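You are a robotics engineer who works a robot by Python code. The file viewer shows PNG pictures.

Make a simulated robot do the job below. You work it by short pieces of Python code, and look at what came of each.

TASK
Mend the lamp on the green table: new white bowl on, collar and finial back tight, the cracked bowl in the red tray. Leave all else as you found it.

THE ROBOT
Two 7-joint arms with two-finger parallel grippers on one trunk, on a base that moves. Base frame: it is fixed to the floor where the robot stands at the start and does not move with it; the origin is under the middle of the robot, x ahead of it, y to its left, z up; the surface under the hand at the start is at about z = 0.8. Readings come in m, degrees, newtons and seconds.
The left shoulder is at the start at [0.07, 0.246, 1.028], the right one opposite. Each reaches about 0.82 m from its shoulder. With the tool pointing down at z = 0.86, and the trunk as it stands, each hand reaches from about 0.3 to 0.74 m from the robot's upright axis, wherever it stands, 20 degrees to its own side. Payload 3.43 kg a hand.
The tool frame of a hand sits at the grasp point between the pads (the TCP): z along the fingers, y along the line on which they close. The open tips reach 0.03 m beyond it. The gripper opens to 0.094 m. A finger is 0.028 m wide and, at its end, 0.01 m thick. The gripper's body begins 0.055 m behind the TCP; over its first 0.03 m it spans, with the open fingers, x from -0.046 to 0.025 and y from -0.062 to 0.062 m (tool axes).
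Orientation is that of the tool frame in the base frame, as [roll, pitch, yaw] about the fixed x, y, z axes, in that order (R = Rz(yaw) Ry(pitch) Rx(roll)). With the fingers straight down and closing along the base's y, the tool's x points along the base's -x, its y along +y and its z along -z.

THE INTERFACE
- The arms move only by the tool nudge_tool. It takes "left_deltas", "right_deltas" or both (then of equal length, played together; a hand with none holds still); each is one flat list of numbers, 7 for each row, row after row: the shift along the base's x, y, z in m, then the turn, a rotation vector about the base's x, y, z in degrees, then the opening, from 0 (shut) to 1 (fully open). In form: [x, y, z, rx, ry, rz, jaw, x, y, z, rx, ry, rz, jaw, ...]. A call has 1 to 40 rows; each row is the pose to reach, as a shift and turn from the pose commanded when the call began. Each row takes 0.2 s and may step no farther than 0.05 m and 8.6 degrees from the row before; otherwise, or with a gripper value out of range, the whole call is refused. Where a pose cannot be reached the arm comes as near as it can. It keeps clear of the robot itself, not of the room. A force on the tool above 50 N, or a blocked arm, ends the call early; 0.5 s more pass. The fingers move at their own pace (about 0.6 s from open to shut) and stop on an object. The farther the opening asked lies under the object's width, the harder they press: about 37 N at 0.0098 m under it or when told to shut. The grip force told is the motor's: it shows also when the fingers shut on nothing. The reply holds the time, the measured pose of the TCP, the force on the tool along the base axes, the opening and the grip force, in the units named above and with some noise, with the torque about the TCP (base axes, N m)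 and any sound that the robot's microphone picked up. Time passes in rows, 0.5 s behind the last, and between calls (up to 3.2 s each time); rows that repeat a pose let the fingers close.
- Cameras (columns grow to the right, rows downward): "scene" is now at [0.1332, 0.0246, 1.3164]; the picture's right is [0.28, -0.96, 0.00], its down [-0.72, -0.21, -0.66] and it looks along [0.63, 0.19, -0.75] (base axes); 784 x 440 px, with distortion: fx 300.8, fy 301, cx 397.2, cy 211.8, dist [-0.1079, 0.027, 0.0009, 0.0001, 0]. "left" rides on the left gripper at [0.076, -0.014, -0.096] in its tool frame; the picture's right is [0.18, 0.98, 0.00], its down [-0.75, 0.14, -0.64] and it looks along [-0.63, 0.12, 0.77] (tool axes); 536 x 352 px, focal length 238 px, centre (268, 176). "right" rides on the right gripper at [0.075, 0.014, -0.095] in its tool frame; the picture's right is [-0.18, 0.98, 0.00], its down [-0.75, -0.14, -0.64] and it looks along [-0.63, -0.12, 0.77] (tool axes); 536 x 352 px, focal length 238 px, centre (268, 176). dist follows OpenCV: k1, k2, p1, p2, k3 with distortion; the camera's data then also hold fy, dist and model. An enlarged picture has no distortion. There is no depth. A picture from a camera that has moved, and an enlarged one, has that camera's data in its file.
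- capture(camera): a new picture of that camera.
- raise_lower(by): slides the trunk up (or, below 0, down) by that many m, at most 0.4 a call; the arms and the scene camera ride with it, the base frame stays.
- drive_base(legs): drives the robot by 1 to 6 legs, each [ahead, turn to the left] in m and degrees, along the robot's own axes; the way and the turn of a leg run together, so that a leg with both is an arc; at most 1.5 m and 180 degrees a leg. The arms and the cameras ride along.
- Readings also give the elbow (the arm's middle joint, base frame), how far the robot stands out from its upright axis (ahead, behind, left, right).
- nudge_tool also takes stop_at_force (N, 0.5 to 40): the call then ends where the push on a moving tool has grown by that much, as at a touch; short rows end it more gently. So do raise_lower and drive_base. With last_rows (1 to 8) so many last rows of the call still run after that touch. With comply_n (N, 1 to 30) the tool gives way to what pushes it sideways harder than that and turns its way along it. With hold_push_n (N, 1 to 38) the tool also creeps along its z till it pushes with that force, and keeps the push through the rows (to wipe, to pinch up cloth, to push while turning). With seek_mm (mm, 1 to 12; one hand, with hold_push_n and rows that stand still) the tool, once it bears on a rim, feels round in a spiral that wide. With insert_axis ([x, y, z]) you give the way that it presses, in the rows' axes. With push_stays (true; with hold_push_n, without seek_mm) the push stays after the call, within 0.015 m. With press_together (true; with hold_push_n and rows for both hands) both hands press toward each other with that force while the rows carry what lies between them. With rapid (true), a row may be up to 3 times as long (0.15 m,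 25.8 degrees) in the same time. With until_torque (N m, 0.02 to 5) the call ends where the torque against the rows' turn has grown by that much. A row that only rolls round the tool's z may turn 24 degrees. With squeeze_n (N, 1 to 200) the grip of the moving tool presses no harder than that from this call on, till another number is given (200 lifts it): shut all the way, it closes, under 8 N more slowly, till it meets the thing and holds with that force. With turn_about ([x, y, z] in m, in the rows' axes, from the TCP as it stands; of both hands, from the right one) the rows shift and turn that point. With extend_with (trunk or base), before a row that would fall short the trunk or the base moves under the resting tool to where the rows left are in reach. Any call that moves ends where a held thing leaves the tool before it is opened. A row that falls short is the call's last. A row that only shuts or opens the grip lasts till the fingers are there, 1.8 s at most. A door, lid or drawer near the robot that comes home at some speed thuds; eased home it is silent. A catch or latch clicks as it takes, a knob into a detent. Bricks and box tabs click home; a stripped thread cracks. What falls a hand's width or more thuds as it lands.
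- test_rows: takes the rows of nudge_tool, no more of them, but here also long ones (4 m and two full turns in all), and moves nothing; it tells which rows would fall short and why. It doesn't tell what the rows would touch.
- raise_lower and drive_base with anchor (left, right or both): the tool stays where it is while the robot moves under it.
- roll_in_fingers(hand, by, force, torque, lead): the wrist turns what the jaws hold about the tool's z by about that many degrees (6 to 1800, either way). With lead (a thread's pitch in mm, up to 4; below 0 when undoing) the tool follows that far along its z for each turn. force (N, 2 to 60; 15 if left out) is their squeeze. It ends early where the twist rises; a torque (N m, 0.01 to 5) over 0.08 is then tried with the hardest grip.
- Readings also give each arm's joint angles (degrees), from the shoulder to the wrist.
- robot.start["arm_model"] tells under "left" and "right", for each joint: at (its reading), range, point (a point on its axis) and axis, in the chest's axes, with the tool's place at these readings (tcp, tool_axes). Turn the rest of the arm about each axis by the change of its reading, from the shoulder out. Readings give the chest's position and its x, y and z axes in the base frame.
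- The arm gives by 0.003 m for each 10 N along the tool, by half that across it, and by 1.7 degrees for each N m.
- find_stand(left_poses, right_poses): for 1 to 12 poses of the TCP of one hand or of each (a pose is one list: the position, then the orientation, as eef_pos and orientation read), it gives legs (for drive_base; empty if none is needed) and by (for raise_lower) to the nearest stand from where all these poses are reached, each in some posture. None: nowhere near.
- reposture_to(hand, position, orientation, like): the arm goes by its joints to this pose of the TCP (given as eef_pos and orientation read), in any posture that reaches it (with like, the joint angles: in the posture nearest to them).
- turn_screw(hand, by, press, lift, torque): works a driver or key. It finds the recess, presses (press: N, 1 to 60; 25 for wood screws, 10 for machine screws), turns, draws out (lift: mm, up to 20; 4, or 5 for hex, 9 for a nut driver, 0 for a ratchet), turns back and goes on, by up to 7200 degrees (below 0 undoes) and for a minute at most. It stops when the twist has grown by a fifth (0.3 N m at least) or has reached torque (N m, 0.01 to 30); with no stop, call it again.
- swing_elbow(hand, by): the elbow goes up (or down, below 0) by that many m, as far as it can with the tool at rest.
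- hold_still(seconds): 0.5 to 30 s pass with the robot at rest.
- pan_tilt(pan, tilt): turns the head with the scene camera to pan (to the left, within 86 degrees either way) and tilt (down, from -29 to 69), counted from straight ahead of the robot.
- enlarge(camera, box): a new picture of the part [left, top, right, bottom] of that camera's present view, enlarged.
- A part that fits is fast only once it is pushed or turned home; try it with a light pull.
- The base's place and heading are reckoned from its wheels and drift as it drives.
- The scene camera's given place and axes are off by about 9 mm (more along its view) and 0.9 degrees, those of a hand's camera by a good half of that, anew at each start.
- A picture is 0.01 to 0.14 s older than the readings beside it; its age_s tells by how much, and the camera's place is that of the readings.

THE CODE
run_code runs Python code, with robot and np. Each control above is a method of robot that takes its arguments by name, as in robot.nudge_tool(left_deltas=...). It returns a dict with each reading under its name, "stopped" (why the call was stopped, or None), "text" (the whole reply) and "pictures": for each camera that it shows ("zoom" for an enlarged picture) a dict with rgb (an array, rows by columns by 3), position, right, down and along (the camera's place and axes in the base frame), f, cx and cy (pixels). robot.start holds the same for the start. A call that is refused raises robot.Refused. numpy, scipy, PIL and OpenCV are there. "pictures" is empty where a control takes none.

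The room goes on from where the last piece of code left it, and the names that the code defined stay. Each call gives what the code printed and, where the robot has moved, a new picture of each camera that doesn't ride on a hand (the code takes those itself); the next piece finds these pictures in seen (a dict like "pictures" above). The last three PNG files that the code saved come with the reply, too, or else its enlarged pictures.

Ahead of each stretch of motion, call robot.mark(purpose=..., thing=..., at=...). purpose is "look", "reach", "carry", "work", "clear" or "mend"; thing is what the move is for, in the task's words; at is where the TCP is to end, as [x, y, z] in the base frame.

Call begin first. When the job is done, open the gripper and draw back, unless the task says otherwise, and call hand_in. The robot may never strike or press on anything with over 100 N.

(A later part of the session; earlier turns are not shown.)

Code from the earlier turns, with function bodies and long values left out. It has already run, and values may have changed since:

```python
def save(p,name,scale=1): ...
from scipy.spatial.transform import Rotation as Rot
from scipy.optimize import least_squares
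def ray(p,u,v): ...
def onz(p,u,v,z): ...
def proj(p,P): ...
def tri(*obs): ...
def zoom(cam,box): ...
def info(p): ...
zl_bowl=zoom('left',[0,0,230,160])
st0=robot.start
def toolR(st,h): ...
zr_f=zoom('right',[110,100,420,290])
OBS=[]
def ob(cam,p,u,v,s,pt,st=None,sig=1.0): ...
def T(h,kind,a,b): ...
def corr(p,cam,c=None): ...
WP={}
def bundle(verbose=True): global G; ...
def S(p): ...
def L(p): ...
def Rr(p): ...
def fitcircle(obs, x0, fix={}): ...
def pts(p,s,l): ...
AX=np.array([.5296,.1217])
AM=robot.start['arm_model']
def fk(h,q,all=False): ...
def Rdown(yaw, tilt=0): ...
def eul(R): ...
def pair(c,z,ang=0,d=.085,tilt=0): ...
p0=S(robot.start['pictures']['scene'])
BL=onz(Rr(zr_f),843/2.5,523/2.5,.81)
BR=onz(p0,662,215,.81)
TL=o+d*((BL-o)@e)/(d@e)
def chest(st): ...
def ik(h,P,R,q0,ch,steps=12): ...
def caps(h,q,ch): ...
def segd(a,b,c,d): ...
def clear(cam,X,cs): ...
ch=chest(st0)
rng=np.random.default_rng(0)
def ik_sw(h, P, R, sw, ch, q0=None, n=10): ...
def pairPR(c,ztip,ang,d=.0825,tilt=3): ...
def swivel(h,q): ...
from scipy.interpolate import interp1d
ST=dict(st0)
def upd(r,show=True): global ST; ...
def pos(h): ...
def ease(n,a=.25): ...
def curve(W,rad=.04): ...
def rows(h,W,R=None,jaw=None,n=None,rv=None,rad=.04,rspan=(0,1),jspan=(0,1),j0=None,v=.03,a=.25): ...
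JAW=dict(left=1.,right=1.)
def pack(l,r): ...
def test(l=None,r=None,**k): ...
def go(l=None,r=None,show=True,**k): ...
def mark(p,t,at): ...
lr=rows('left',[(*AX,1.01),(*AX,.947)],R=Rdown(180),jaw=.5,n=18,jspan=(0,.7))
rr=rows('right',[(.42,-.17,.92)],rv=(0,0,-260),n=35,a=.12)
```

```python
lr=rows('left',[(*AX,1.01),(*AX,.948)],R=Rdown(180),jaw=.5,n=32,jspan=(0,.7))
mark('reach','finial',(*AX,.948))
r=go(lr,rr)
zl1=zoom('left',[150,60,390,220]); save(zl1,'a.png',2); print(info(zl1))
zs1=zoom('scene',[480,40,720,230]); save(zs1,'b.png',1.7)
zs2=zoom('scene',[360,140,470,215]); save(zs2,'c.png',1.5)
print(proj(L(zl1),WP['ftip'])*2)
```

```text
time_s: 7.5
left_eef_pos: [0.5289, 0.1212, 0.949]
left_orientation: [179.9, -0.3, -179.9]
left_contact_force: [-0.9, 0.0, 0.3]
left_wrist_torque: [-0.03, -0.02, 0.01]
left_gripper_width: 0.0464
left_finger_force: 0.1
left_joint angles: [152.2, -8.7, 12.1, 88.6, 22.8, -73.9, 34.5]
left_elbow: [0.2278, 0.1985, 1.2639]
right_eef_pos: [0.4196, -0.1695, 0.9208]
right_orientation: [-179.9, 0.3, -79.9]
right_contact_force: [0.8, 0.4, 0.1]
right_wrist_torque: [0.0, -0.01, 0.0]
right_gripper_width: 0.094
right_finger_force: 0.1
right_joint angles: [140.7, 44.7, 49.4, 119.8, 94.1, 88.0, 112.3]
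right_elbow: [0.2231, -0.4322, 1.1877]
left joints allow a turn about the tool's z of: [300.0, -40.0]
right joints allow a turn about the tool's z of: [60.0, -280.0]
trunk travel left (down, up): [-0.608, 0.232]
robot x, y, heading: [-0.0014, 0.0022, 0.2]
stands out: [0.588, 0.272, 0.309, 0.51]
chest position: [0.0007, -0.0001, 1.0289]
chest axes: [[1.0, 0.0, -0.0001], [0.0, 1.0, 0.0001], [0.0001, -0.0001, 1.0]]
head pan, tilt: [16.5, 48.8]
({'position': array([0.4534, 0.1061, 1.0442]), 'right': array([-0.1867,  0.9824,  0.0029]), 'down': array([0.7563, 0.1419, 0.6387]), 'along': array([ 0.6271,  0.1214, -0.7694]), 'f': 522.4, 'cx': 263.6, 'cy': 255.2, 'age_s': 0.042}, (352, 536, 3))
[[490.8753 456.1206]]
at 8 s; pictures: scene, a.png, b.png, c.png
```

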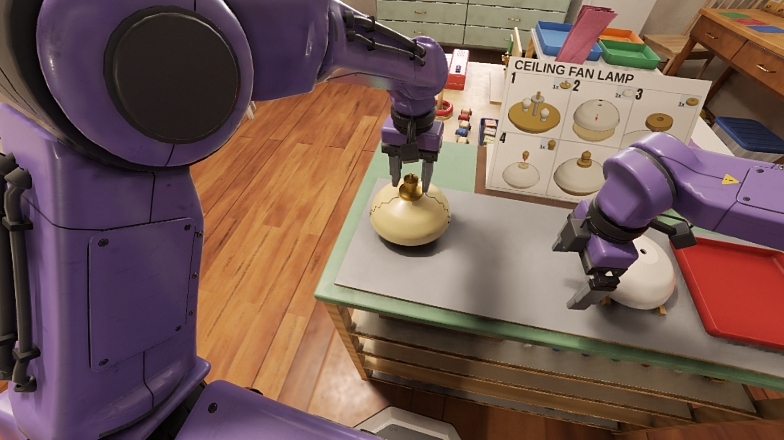

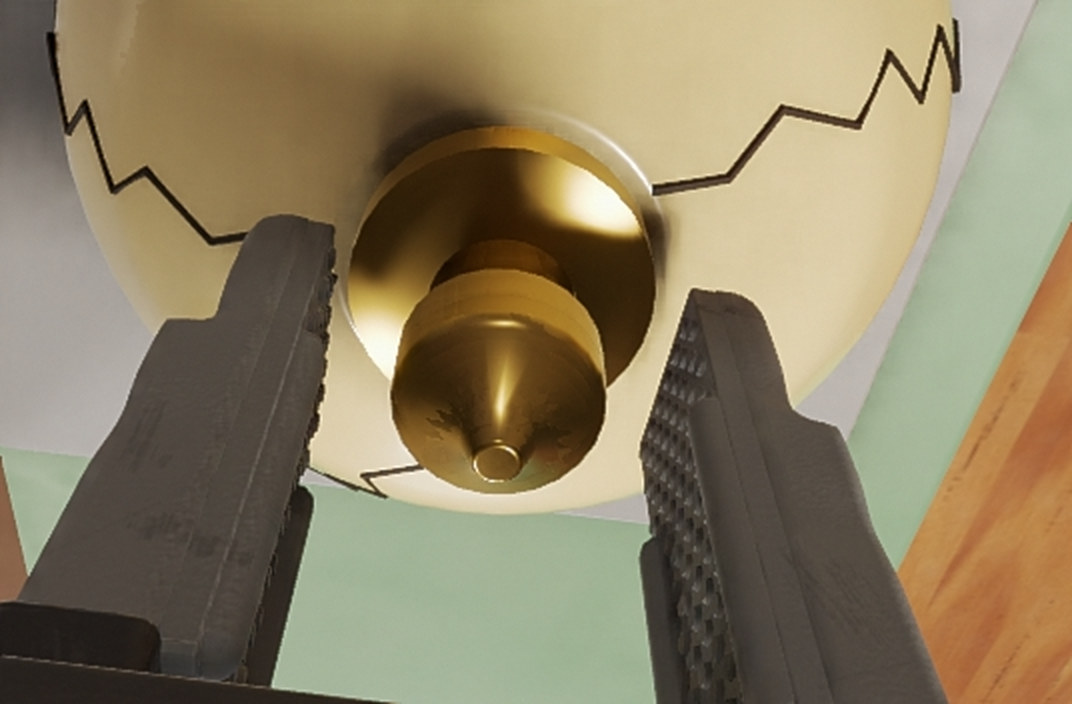

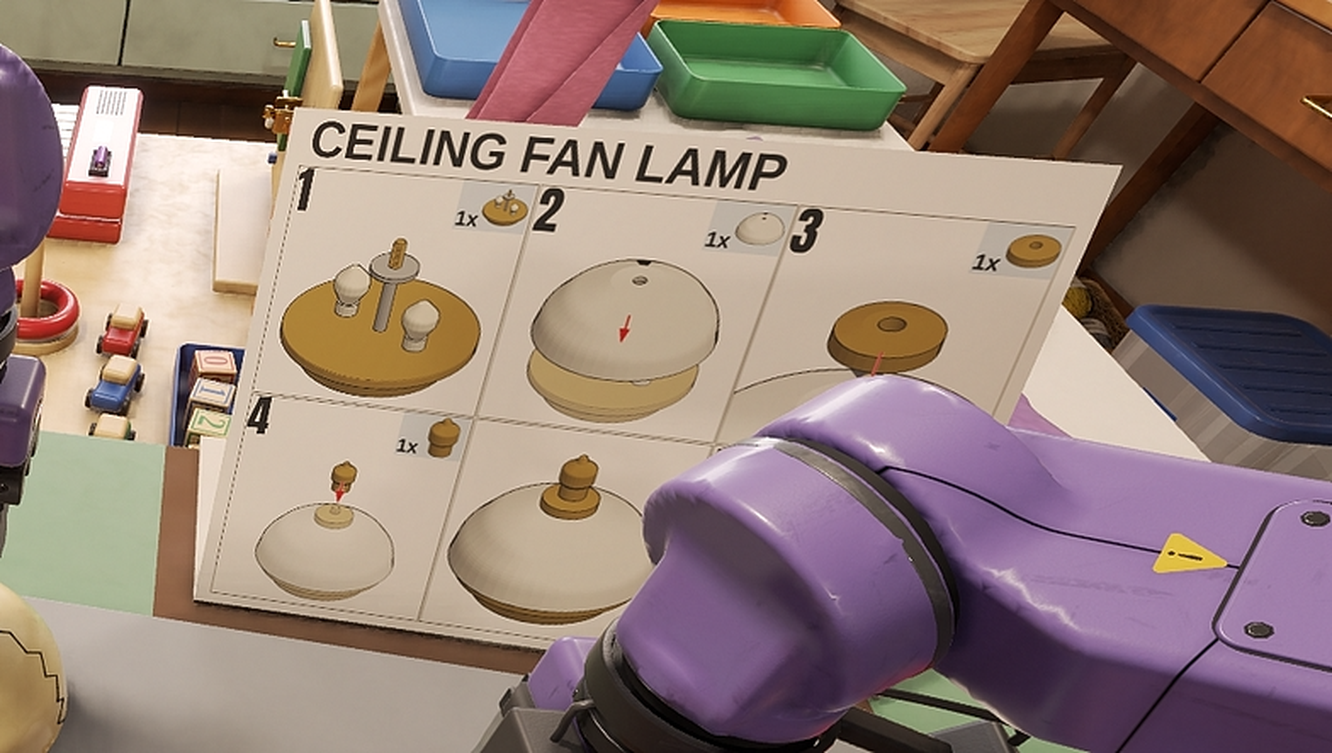

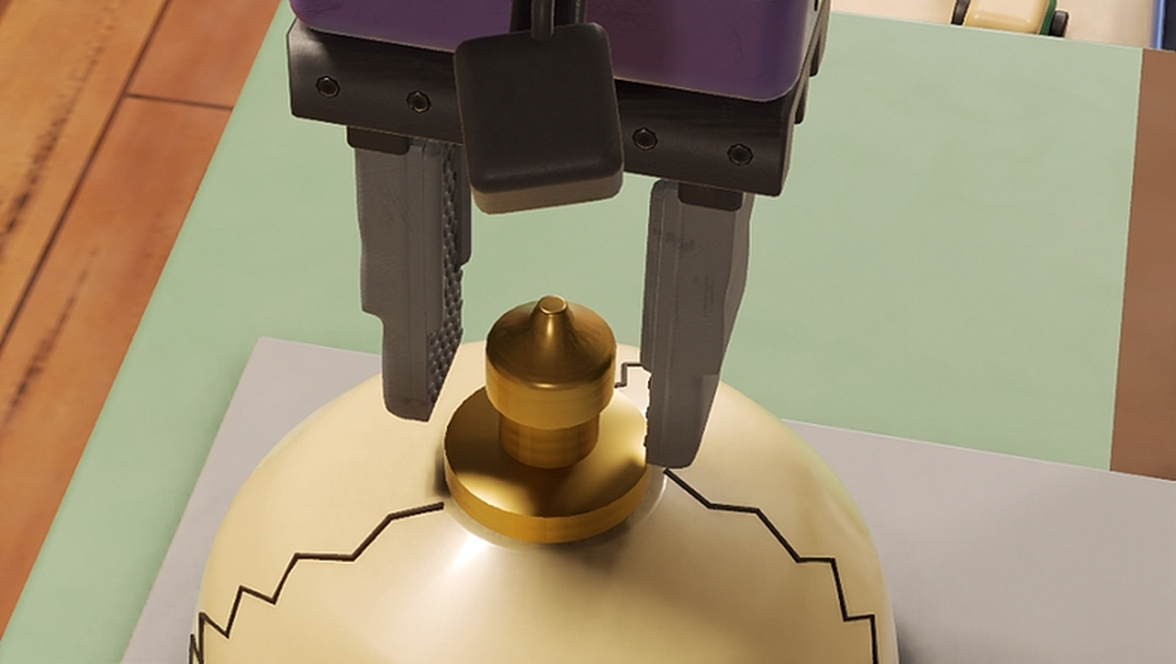

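```python
st1=dict(ST)
ob('left',zl1,496,462,2,'ftip',sig=1.5)
for n,(u,v) in zip(['c0','c1','c2','c3'],[(653,190),(731,178),(783,110),(859,125)]): ob('left',zl1,u,v,2,n,sig=1.5)
for (a,b,u,v) in [(1,-1,335,226),(1,1,692,289),(-1,1,640,445)]: ob('left',zl1,u,v,2,T('left','tip',a,b),st1,1.5)
for (k,a,b,u,v) in [('tip',1,1,430,421),('tip',1,-1,646,462),('scr',0,1,327,87),('scr',1,1,418,102),('scr',1,-1,644,139),('scr',0,-1,740,155)]: ob('scene',zs2,u,v,1.5,T('left',k,a,b),st1,2)
bundle()
zs3=zoom('scene',[540,200,700,320]); save(zs3,'a.png',1.5)
zr3=robot.capture(camera='right')['pictures']['right']; save(zr3,'b.png',2)
zs4=zoom('scene',[495,65,635,145]); save(zs4,'c.png',1.5)
for sy in(-1,1):
    for sx in (-1,1): print(sx,sy,proj(S(zs3),pos('right')+toolR(ST,'right')@np.array([sx*G[0],sy*(.047+G[1]),G[2]]))*1.5)
print(proj(Rr(zr3),WP['bNL'])*2,proj(Rr(zr3),WP['s1a'])*2)
```

```text
scene [-3.3655  5.6207 -4.2643] [-0.0953 -0.4516  0.8242] sd [0.837  0.9407 0.9614] [0.0879 0.0949 0.0607]
left [4.6652 2.9164 0.116 ] [ 0.0054  0.1711 -0.2806] sd [0.207  0.6707 0.906 ] [0.1324 0.1021 0.0741]
right [ -1.0106  -0.6493 -12.527 ] [0.6049 0.1116 0.2713] sd [0.1859 0.6675 0.9154] [0.1032 0.0715 0.074 ]
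G [ 0.0133  0.0006  0.0303  0.024   0.0392  0.0215 -0.0626]
bFL [0.6439 0.234  0.8086] [0.0014 0.0007 0.0019]
bNL [0.3468 0.2211 0.8086] [0.0008 0.0011 0.0019]
c0 [0.5116 0.1413 0.8983] [0.0005 0.0003 0.0012]
c1 [0.5095 0.1529 0.8934] [0.0005 0.0004 0.0012]
c2 [0.4996 0.1586 0.8887] [0.0005 0.0004 0.0012]
c3 [0.5009 0.1726 0.884 ] [0.0005 0.0004 0.0012]
ftip [0.5292 0.1219 0.9463] [0.0006 0.0003 0.0012]
hole0 [ 0.5124 -0.3146  0.8843] [0.0054 0.0056 0.0062]
s1a [ 0.4291 -0.2665  0.821 ] [0.0047 0.0055 0.0087]
s1b [ 0.4269 -0.2722  0.8264] [0.0044 0.0054 0.0081]
s2a [ 0.4342 -0.3676  0.8194] [0.0037 0.0059 0.0067]
s2b [ 0.4315 -0.3708  0.8258] [0.0035 0.0057 0.0063]
rms 0.5659149277074736
  big left ('left', 'tip', 1, -1) [-1.6244 -2.4682]
  big left ('left', 'tip', 1, 1) [-1.8104 -2.1177]
-1 -1 [[187.7852 272.2655]]
1 -1 [[271.5582 278.9911]]
-1 1 [[267.6039 547.8314]]
1 1 [[363.6765 556.8132]]
[[613.1793 584.3783]] [[497.9262 -91.9078]]
at 8 s; pictures: a.png, b.png, c.png
```

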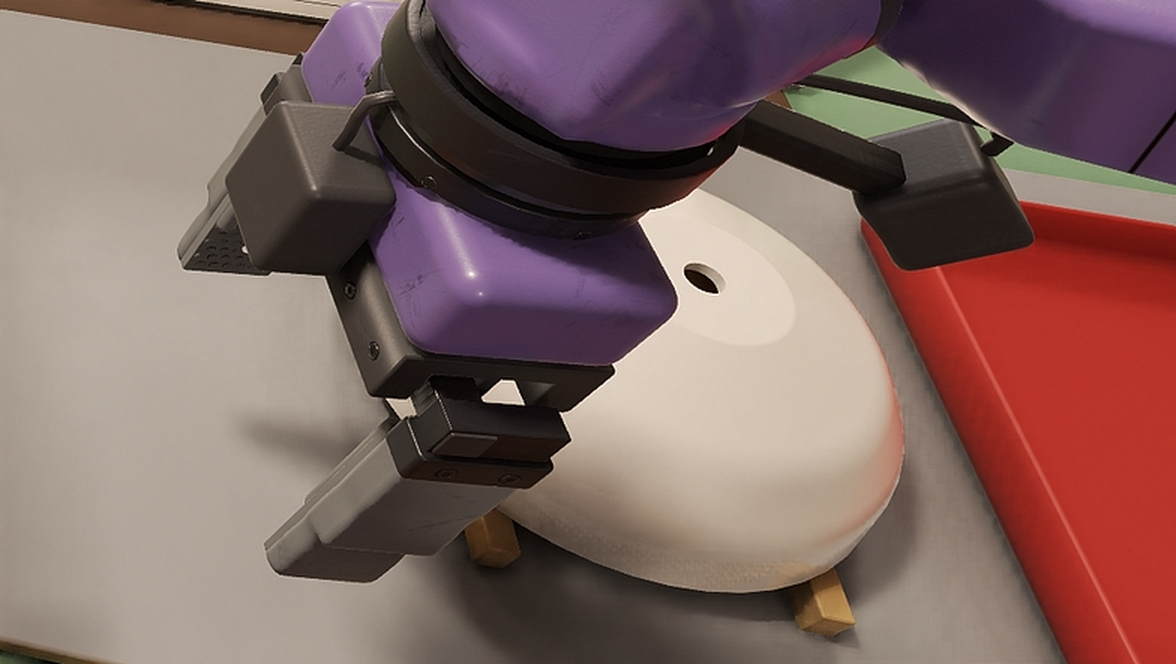

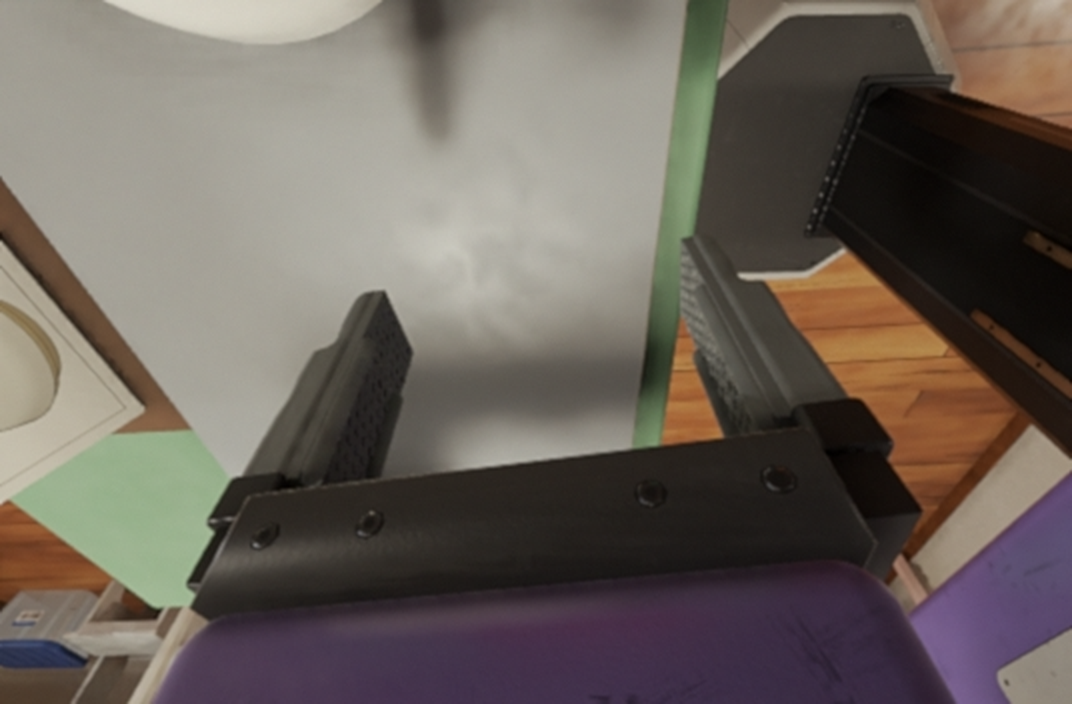

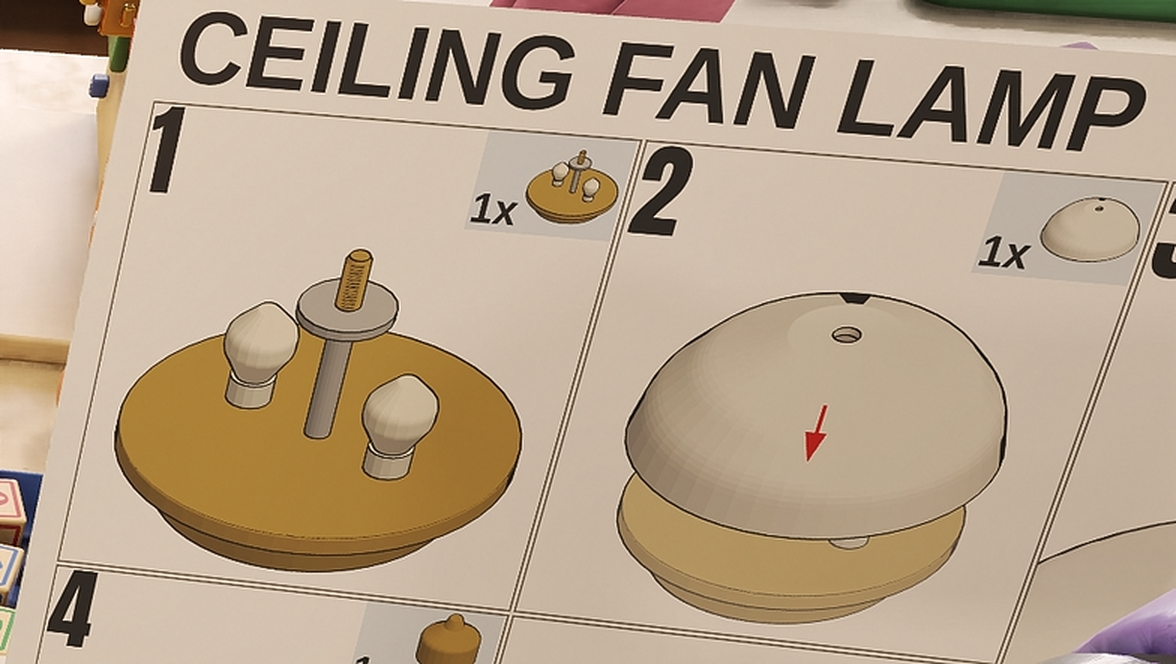

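```python
AX=WP['ftip'][:2].copy()
for a in (30,60,100,-90):
    print(a,end=' '); test(rows('left',[pos('left')],rv=(0,0,a)))
OBS[:]=[o for o in OBS if not (o['cam']=='left' and o['st'] is st1)]
for (k,a,b,u,v) in [('tip',-1,-1,183,269),('tip',-1,1,265,543)]: ob('scene',zs3,u,v,1.5,T('right',k,a,b),st1,2)
ob('right',zr3,145,409,2,'shBL',sig=.7); ob('right',zr_f,843,523,2.5,'shBL'); ob('scene',zs1,193,599,1.7,'shBL'); ob('left',zl_bowl,155,603,2,'shBL',sig=1.5)
bundle(); AX=WP['ftip'][:2].copy()
```

```text
30 every row is in reach
60 every row is in reach
100 every row is in reach
-90 every row is in reach
scene [-3.9978  4.8298 -5.0114] [-0.1978 -0.3949  0.8884] sd [0.6941 0.8952 0.8906] [0.078  0.0795 0.0541]
left [ 4.5975  3.0362 -0.1495] [-0.031   0.2515 -0.2204] sd [0.192  0.6728 0.8864] [0.1276 0.0957 0.0723]
right [ -0.8995  -0.4281 -12.917 ] [0.6905 0.0441 0.2929] sd [0.1796 0.6689 0.8952] [0.0969 0.0667 0.0723]
G [ 0.0135  0.0006  0.0304  0.0241  0.0392  0.0215 -0.0629]
bFL [0.6448 0.2342 0.8075] [0.0014 0.0007 0.0018]
bNL [0.3468 0.2219 0.8075] [0.0008 0.001  0.0018]
c0 [0.5118 0.1414 0.8979] [0.0005 0.0003 0.0012]
c1 [0.5096 0.1531 0.893 ] [0.0005 0.0004 0.0012]
c2 [0.4997 0.1589 0.8884] [0.0005 0.0004 0.0012]
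c3 [0.501  0.1728 0.8837] [0.0005 0.0004 0.0012]
ftip [0.5294 0.122  0.9461] [0.0006 0.0003 0.0012]
hole0 [ 0.5128 -0.3163  0.8829] [0.0051 0.0052 0.0059]
s1a [ 0.4291 -0.2679  0.8195] [0.0046 0.0053 0.0084]
s1b [ 0.4269 -0.2736  0.825 ] [0.0043 0.0051 0.0079]
s2a [ 0.434  -0.3694  0.818 ] [0.0035 0.0055 0.0063]
s2b [ 0.4313 -0.3726  0.8244] [0.0034 0.0053 0.006 ]
shBL [ 0.6802 -0.0284  0.8036] [0.0011 0.0007 0.0015]
rms 0.44837830976502596
at 8 s; pictures: scene
```

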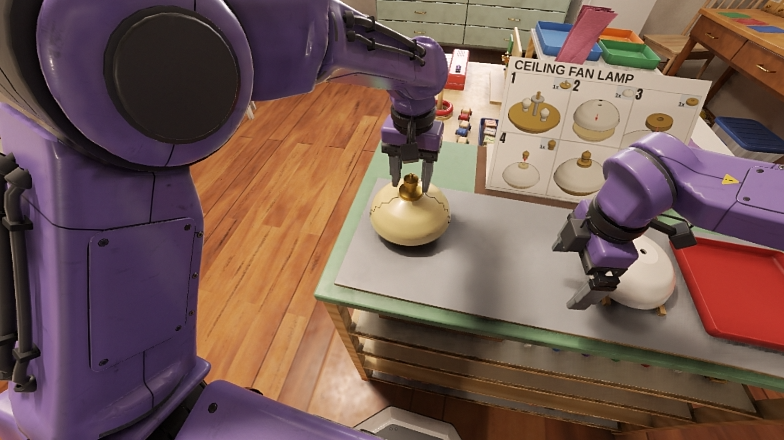

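```python
mark('work','finial',(*AX,.948))
d=np.array([*AX,.948])-pos('left')
lr=np.array([[*d,0,0,0,.42],[*d,0,0,0,0]]+[[*d,0,0,a,0] for a in (3,9,17,25,32,35)])
r=go(lr)
zl2=zoom('left',[150,60,390,220]); save(zl2,'a.png',2)
z=zoom('scene',[360,140,470,215]); save(z,'c.png',1.5)
```

```text
time_s: 9.8
left_eef_pos: [0.5284, 0.1214, 0.9475]
left_orientation: [179.9, -0.3, -145.4]
left_contact_force: [-1.5, -2.8, 2.1]
left_wrist_torque: [-0.02, 0.03, -0.03]
left_gripper_width: 0.0259
left_finger_force: 36.6
left_joint angles: [152.4, -10.4, 10.4, 88.6, 25.6, -73.9, 66.8]
left_elbow: [0.2258, 0.1864, 1.2667]
right_eef_pos: [0.4193, -0.1699, 0.9208]
right_orientation: [180.0, 0.3, -79.8]
right_contact_force: [0.1, -0.1, -0.6]
right_wrist_torque: [0.03, -0.02, -0.04]
right_gripper_width: 0.094
right_finger_force: 0.0
right_joint angles: [140.6, 44.7, 49.4, 119.7, 94.1, 87.9, 112.2]
right_elbow: [0.2275, -0.4327, 1.1874]
left joints allow a turn about the tool's z of: [330.0, -30.0]
trunk travel left (down, up): [-0.608, 0.232]
robot x, y, heading: [-0.0014, 0.0022, 0.2]
stands out: [0.588, 0.272, 0.309, 0.511]
chest position: [-0.0008, -0.0003, 1.0292]
chest axes: [[1.0, 0.0, 0.0005], [0.0, 1.0, 0.0007], [-0.0005, -0.0007, 1.0]]
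head pan, tilt: [16.5, 48.8]
at 10 s; pictures: scene, a.png, c.png
```

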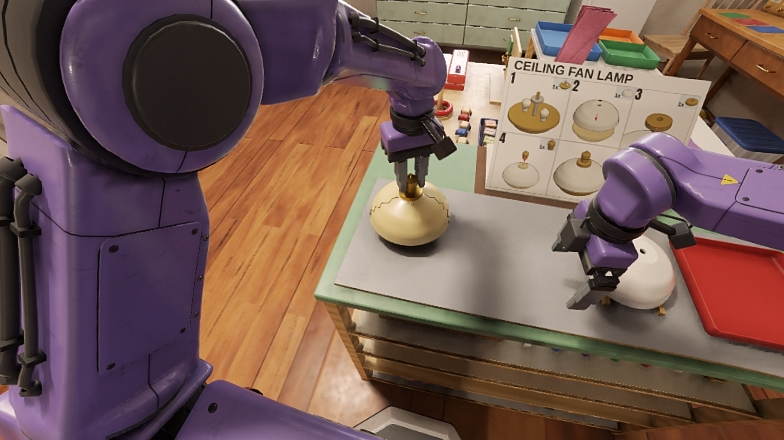

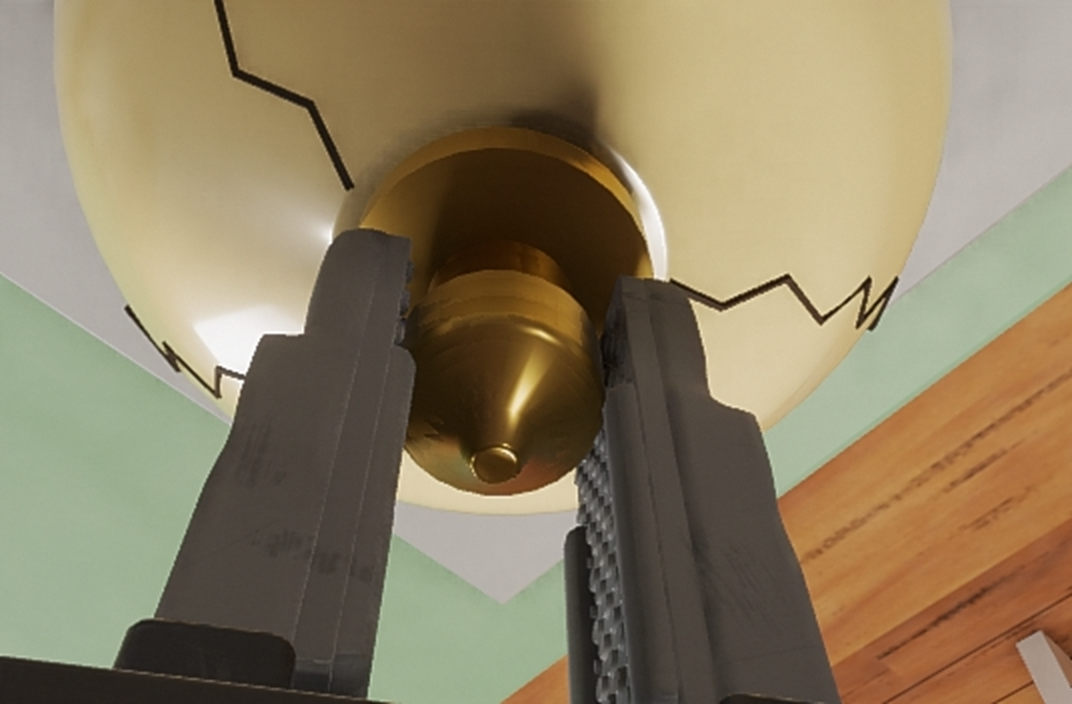

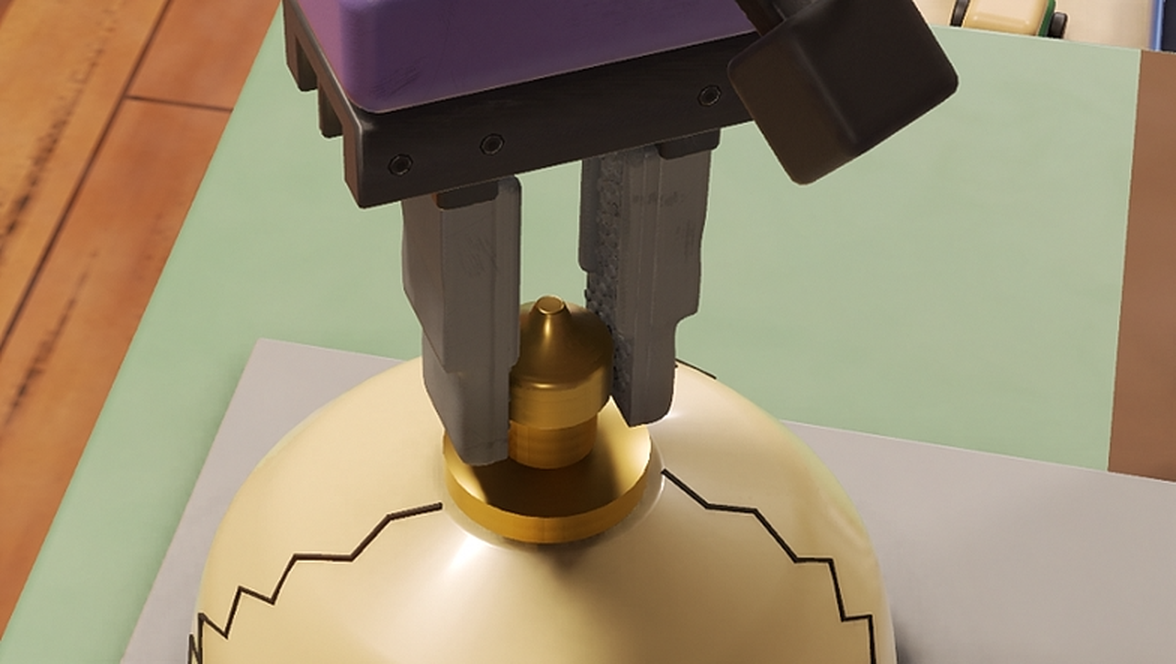

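```python
mark('work','finial',(*AX,.956))
r=upd(robot.roll_in_fingers(hand='left',by=-1800,force=15,lead=-1.25))
zl2=zoom('left',[150,60,390,220]); save(zl2,'a.png',2)
z=zoom('scene',[360,140,470,215]); save(z,'c.png',1.5)
```

```text
time_s: 71.4
left_eef_pos: [0.5282, 0.1216, 0.9549]
left_orientation: [-179.6, -0.5, -135.5]
left_contact_force: [0.0, 0.5, 0.7]
left_mean force: [-0.34, -0.42, -2.42]
left_wrist_torque: [0.0, 0.04, 0.01]
left_gripper_width: 0.0419
left_finger_force: 0.1
left_joint angles: [145.1, 11.2, 31.5, 88.6, -5.1, -79.2, 100.2]
left_elbow: [0.255, 0.2892, 1.251]
right_eef_pos: [0.4197, -0.1694, 0.921]
right_orientation: [180.0, 0.3, -79.8]
right_contact_force: [0.2, -0.4, -0.5]
right_mean force: [0.12, 0.09, 0.38]
right_wrist_torque: [-0.01, -0.01, 0.01]
right_gripper_width: 0.094
right_finger_force: 0.0
right_joint angles: [140.6, 44.7, 49.4, 119.7, 94.1, 87.9, 112.2]
right_elbow: [0.2275, -0.4327, 1.1874]
trunk travel left (down, up): [-0.608, 0.232]
robot x, y, heading: [-0.0014, 0.0022, 0.2]
stands out: [0.589, 0.272, 0.358, 0.51]
chest position: [-0.0005, 0.0002, 1.0294]
chest axes: [[1.0, 0.0, 0.0001], [0.0, 1.0, 0.0001], [-0.0001, -0.0001, 1.0]]
head pan, tilt: [16.5, 48.8]
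fingers rolled: -1270.0
strokes: 8
at 71 s; pictures: scene, a.png, c.png
```

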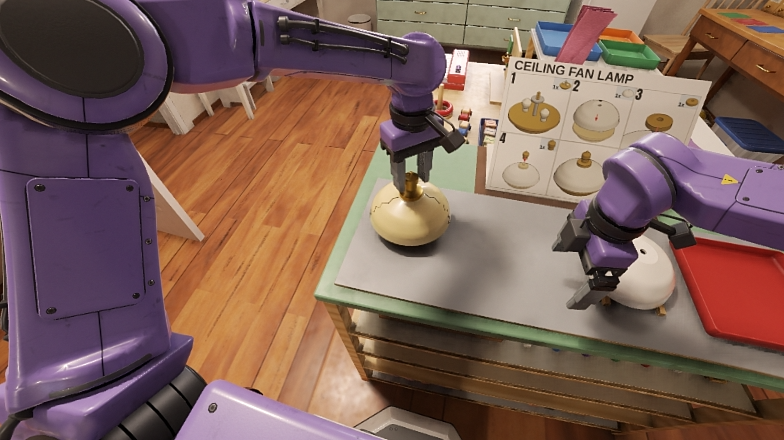

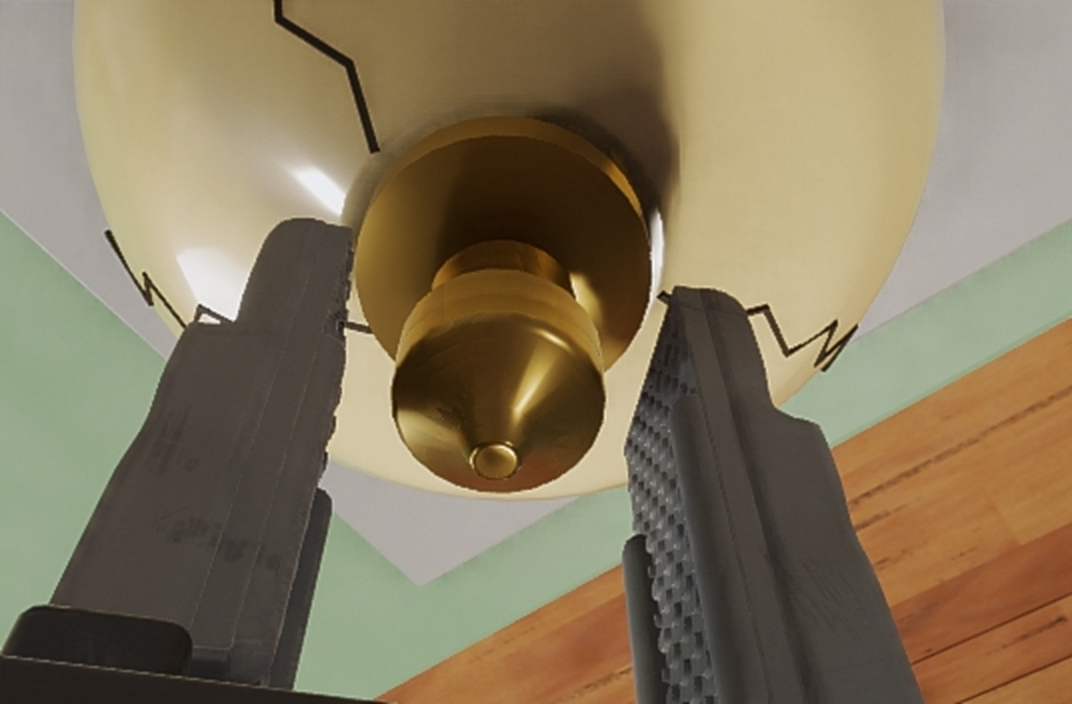

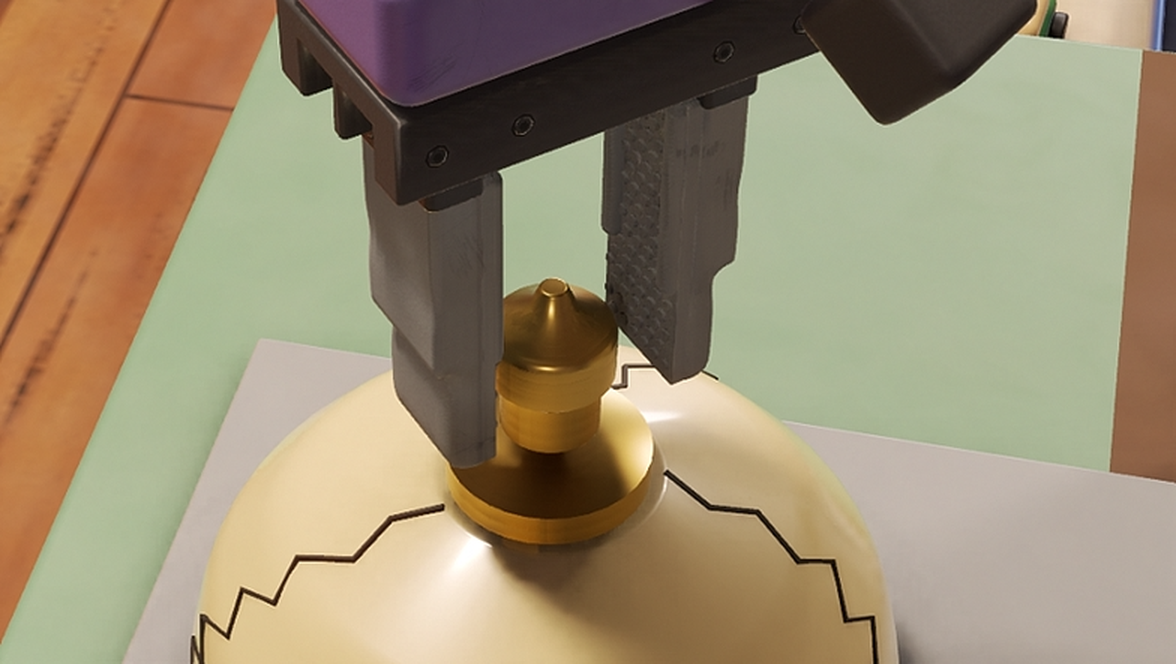

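```python
def zonaxis(p,u,v,A):
    o,d=ray(p,u,v); t=(np.array(A)-o[:2])@d[:2]/(d[:2]@d[:2]); return o+d*t
print(zonaxis(S(z),554/1.5,288/1.5,AX),zonaxis(S(zs2),552/1.5,305/1.5,AX),zonaxis(L(zl2),494/2,459/2,AX))
mark('work','finial',(*AX,.96))
r=upd(robot.roll_in_fingers(hand='left',by=-1800,force=15,lead=-1.5))
zl2=zoom('left',[150,60,390,220]); save(zl2,'a.png',2)
z=zoom('scene',[360,140,470,215]); save(z,'c.png',1.5)
```

```text
[0.5294 0.1217 0.9507] [0.5294 0.1219 0.9455] [0.5291 0.1223 0.9478]
time_s: 83.5
left_eef_pos: [0.5278, 0.1211, 0.9597]
left_orientation: [179.7, -0.4, -55.4]
left_contact_force: [-1.1, -0.8, -1.2]
left_wrist_torque: [0.0, -0.01, -0.01]
left_gripper_width: 0.0266
left_finger_force: 13.0
left_joint angles: [154.4, -14.6, 6.5, 88.3, 33.2, -76.1, 153.2]
left_elbow: [0.2145, 0.1721, 1.2685]
right_eef_pos: [0.4199, -0.1694, 0.9207]
right_orientation: [180.0, 0.3, -79.8]
right_contact_force: [0.4, 0.1, -0.2]
right_wrist_torque: [-0.01, -0.01, 0.01]
right_gripper_width: 0.094
right_finger_force: 0.0
right_joint angles: [140.6, 44.7, 49.4, 119.7, 94.1, 87.9, 112.2]
right_elbow: [0.2275, -0.4327, 1.1874]
trunk travel left (down, up): [-0.608, 0.232]
robot x, y, heading: [-0.0014, 0.0022, 0.2]
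stands out: [0.61, 0.272, 0.313, 0.51]
chest position: [0.0009, -0.0004, 1.0287]
chest axes: [[1.0, 0.0, -0.0002], [0.0, 1.0, 0.0001], [0.0002, -0.0001, 1.0]]
head pan, tilt: [16.5, 48.8]
fingers rolled: -260.0
strokes: 2
stopped: it has come off its thread and is still held
at 84 s; pictures: scene, a.png, c.png
```

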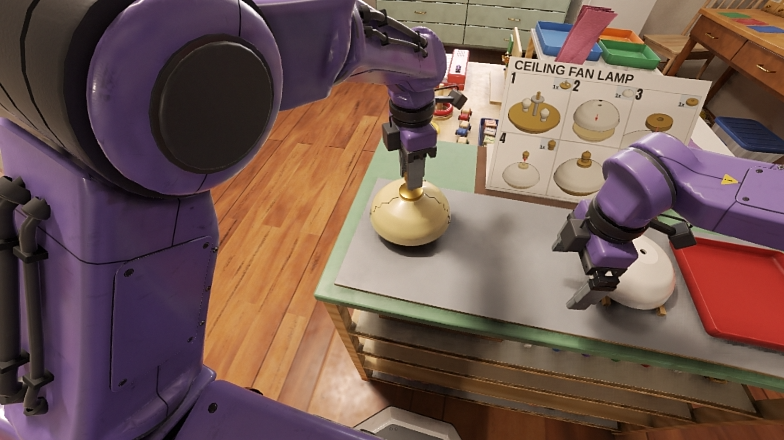

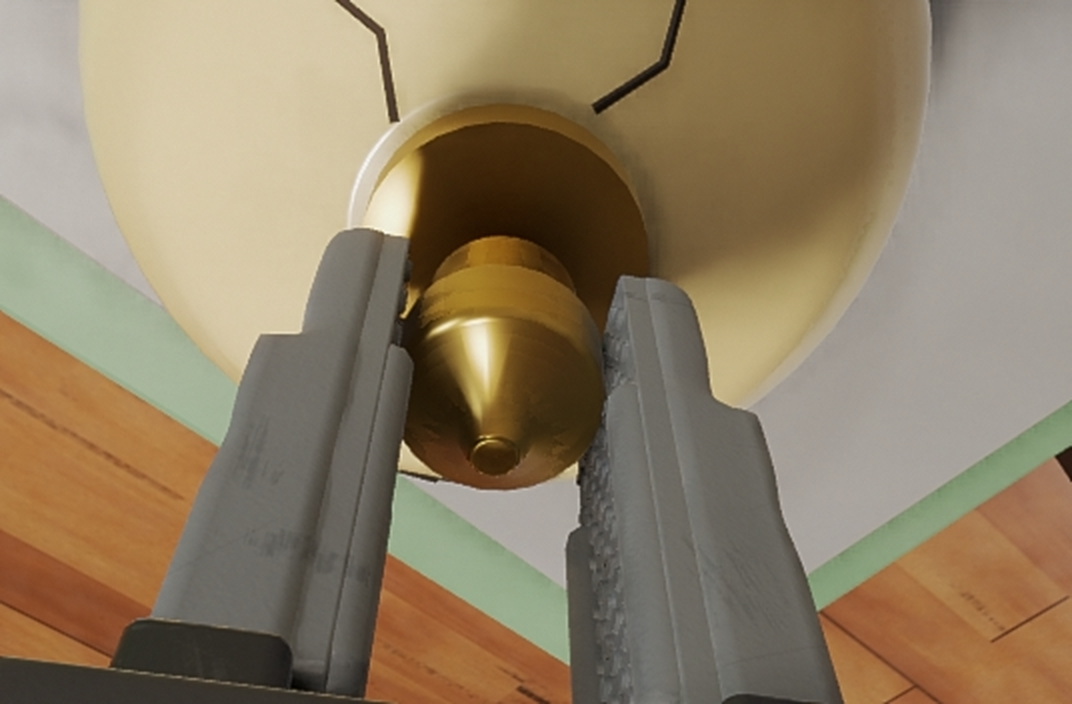

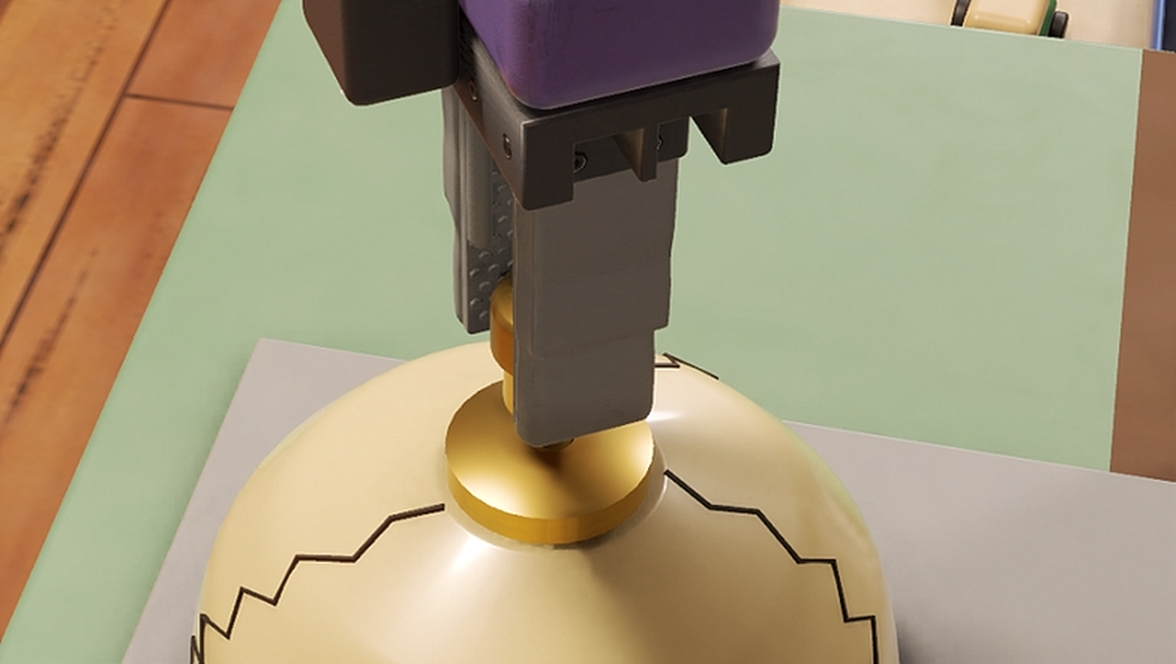

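```python
JAW['left']=0.
FP=np.array([.42,.015]); p=pos('left')
lr=rows('left',[(p[0],p[1],.995),(*FP,.975),(*FP,.856)],R=Rdown(180),n=26,rad=[.02,.06],rspan=(.05,.9))
print(np.abs(np.diff(lr[:,5])).max(),lr[-1])
if np.abs(np.diff(lr[:,5])).max()>8.5: lr=rows('left',[(p[0],p[1],.995),(*FP,.975),(*FP,.856)],R=Rdown(180),n=29,rad=[.02,.06],rspan=(.05,.9))
t=robot.test_rows(**pack(lr,None))['text']; print(t)
if t.startswith('every'):
    mark('carry','finial',(*FP,.848))
    r=go(lr,squeeze_n=20)
    zl3=zoom('left',[150,60,390,220]); save(zl3,'a.png',2)
    zs5=zoom('scene',[375,170,447,210]); save(zs5,'b.png',1.5)
    u,v=proj(p0,[*FP,.83])[0]; zs6=zoom('scene',[int(u-50),int(v-35),int(u+50),int(v+30)]); save(zs6,'c.png',1.5)
```

```text
7.2447369250670945 [  -0.1078   -0.1061   -0.1037    0.2637   -0.5545 -124.598     0.    ]
every row is in reach
time_s: 85.3
left_eef_pos: [0.5164, 0.1095, 0.9924]
left_orientation: [179.9, -0.4, -71.3]
left_contact_force: [-0.2, -0.5, 0.1]
left_wrist_torque: [0.04, 0.02, 0.01]
left_gripper_width: 0.0065
left_finger_force: 0.1
left_joint angles: [158.3, -12.1, 10.7, 88.2, 30.9, -80.5, 143.3]
left_elbow: [0.2025, 0.1795, 1.2784]
right_eef_pos: [0.42, -0.1694, 0.9206]
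right_orientation: [180.0, 0.3, -79.8]
right_contact_force: [0.2, 0.2, 0.4]
right_wrist_torque: [0.0, 0.04, 0.0]
right_gripper_width: 0.094
right_finger_force: 0.0
right_joint angles: [140.6, 44.7, 49.4, 119.7, 94.1, 87.9, 112.2]
right_elbow: [0.2275, -0.4327, 1.1874]
left joints allow a turn about the tool's z of: [360.0, -30.0]
trunk travel left (down, up): [-0.608, 0.232]
robot x, y, heading: [-0.0014, 0.0022, 0.2]
stands out: [0.578, 0.272, 0.311, 0.51]
chest position: [0.001, -0.0004, 1.0287]
chest axes: [[1.0, 0.0, -0.0003], [0.0, 1.0, 0.0], [0.0003, 0.0, 1.0]]
head pan, tilt: [16.5, 48.8]
stopped in row 7 (left hand): the held thing left the tool; the commanded pose is now the measured one
at 86 s; pictures: scene, a.png, b.png, c.png
```

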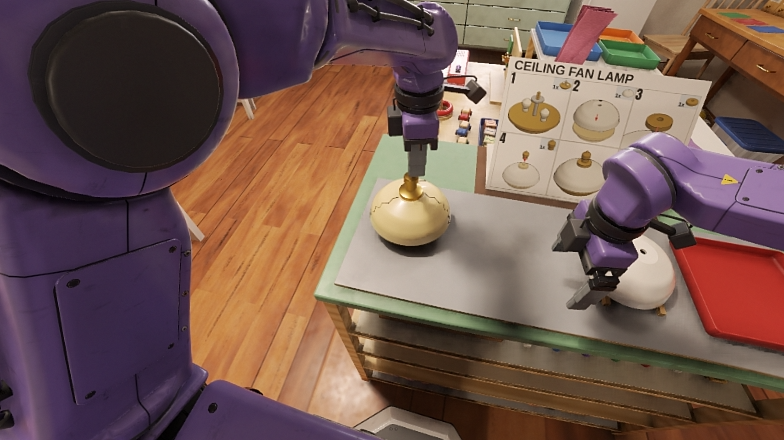

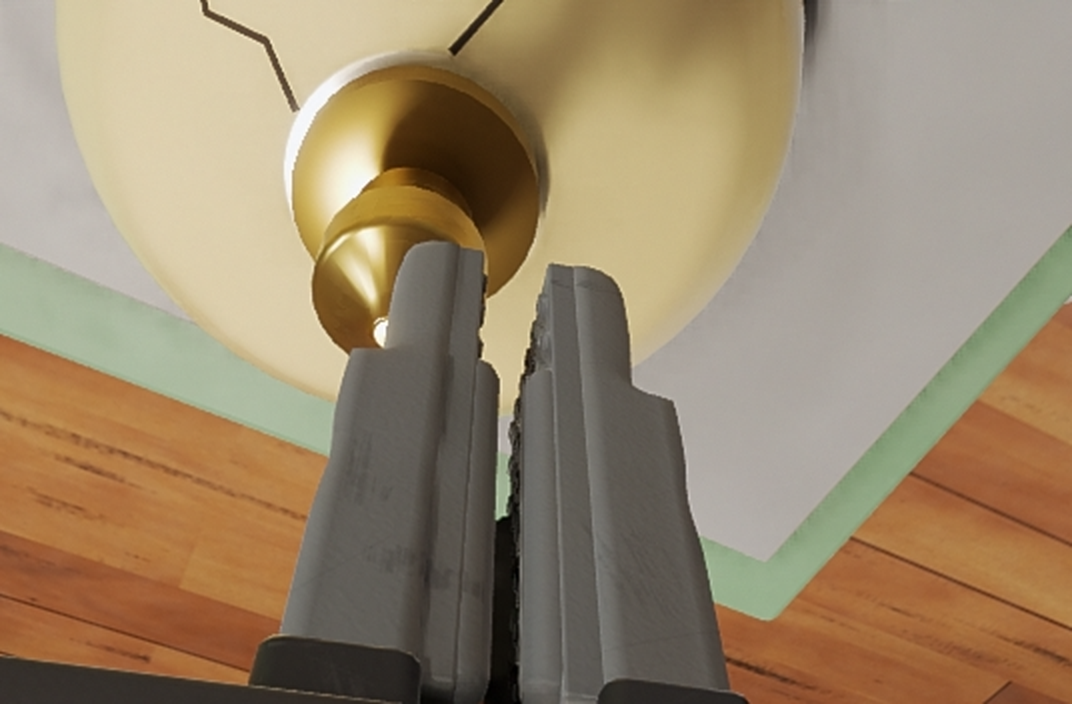

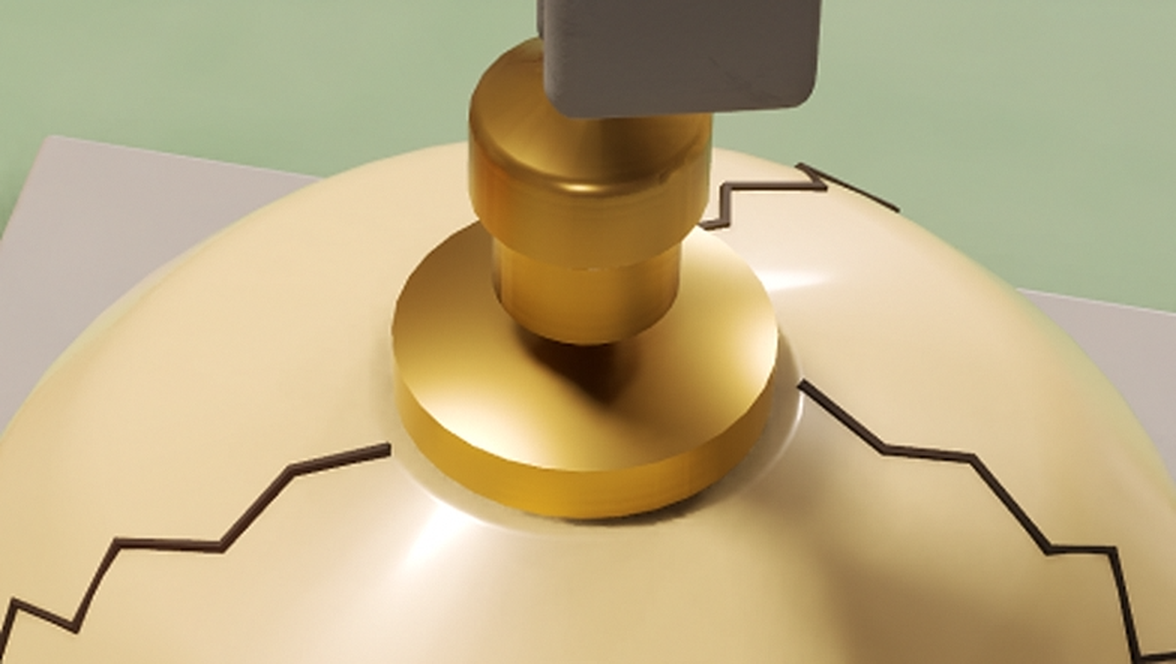

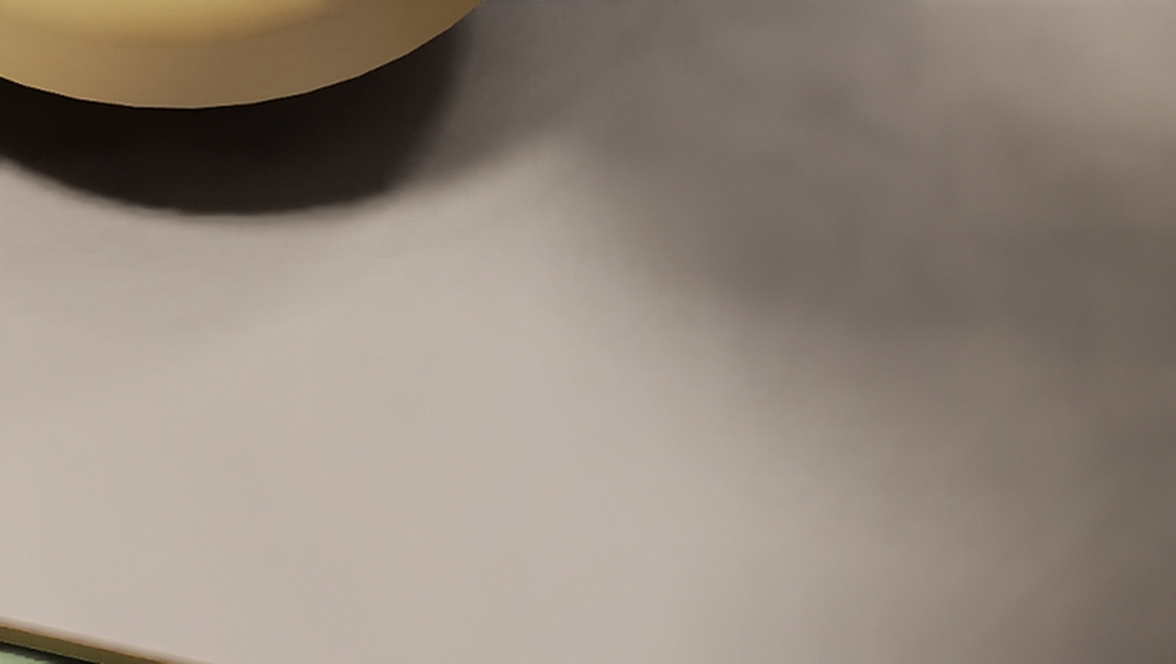

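```python
a=S(zs5)
print('now head bot',fitcircle(pts(a,1.5,[(471,200),(708,205),(592,269),(522,255),(662,251)]),[.53,.12,.92,.014],{0:AX[0],3:.014}))
print('now neck bot',fitcircle(pts(a,1.5,[(494,290),(680,285),(588,345),(532,331),(642,330)]),[.53,.12,.92,.011],{0:AX[0],3:.011}))
print('collar top',fitcircle(pts(a,1.5,[(393,335),(779,340),(585,470),(452,434),(722,432)]),[.53,.12,.905,.023],{0:AX[0],3:.023}))
print('before: tip on axis',zonaxis(L(zl2),493/2,454/2,AX))
print('before: head bot',fitcircle(pts(S(z),1.5,[(490,338),(497,358),(513,372)])+pts(L(zl2),2,[(502,264),(450,276),(560,281)]),[.53,.12,.93,.014],{3:.014}))
print('before: neck bot',fitcircle(pts(S(z),1.5,[(502,395),(507,409),(514,416)])+pts(L(zl2),2,[(503,236),(460,247),(550,252)]),[.53,.12,.92,.011],{3:.011}))
print('before: collar top',fitcircle(pts(S(z),1.5,[(445,447),(653,450),(549,519)])+pts(L(zl2),2,[(503,122),(420,145),(600,160),(648,250)]),[.53,.12,.905,.023],{3:.023}))
```

```text
now head bot (array([0.5294, 0.1216, 0.9289, 0.014 ]), np.float64(0.00020402294218606343))
now neck bot (array([0.5294, 0.1217, 0.9138, 0.011 ]), np.float64(0.00018751966773726363))
collar top (array([0.5294, 0.1216, 0.905 , 0.023 ]), np.float64(0.00024042728721901038))
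before: tip on axis [0.5276 0.1204 0.9551]
before: head bot (array([0.5291, 0.1198, 0.936 , 0.014 ]), np.float64(0.0010534927447084542))
before: neck bot (array([0.5283, 0.12  , 0.9198, 0.011 ]), np.float64(0.0010473483619152565))
before: collar top (array([0.5276, 0.1205, 0.9069, 0.023 ]), np.float64(0.0009481098671389084))
at 86 s; pictures: none, as the robot has not moved
```

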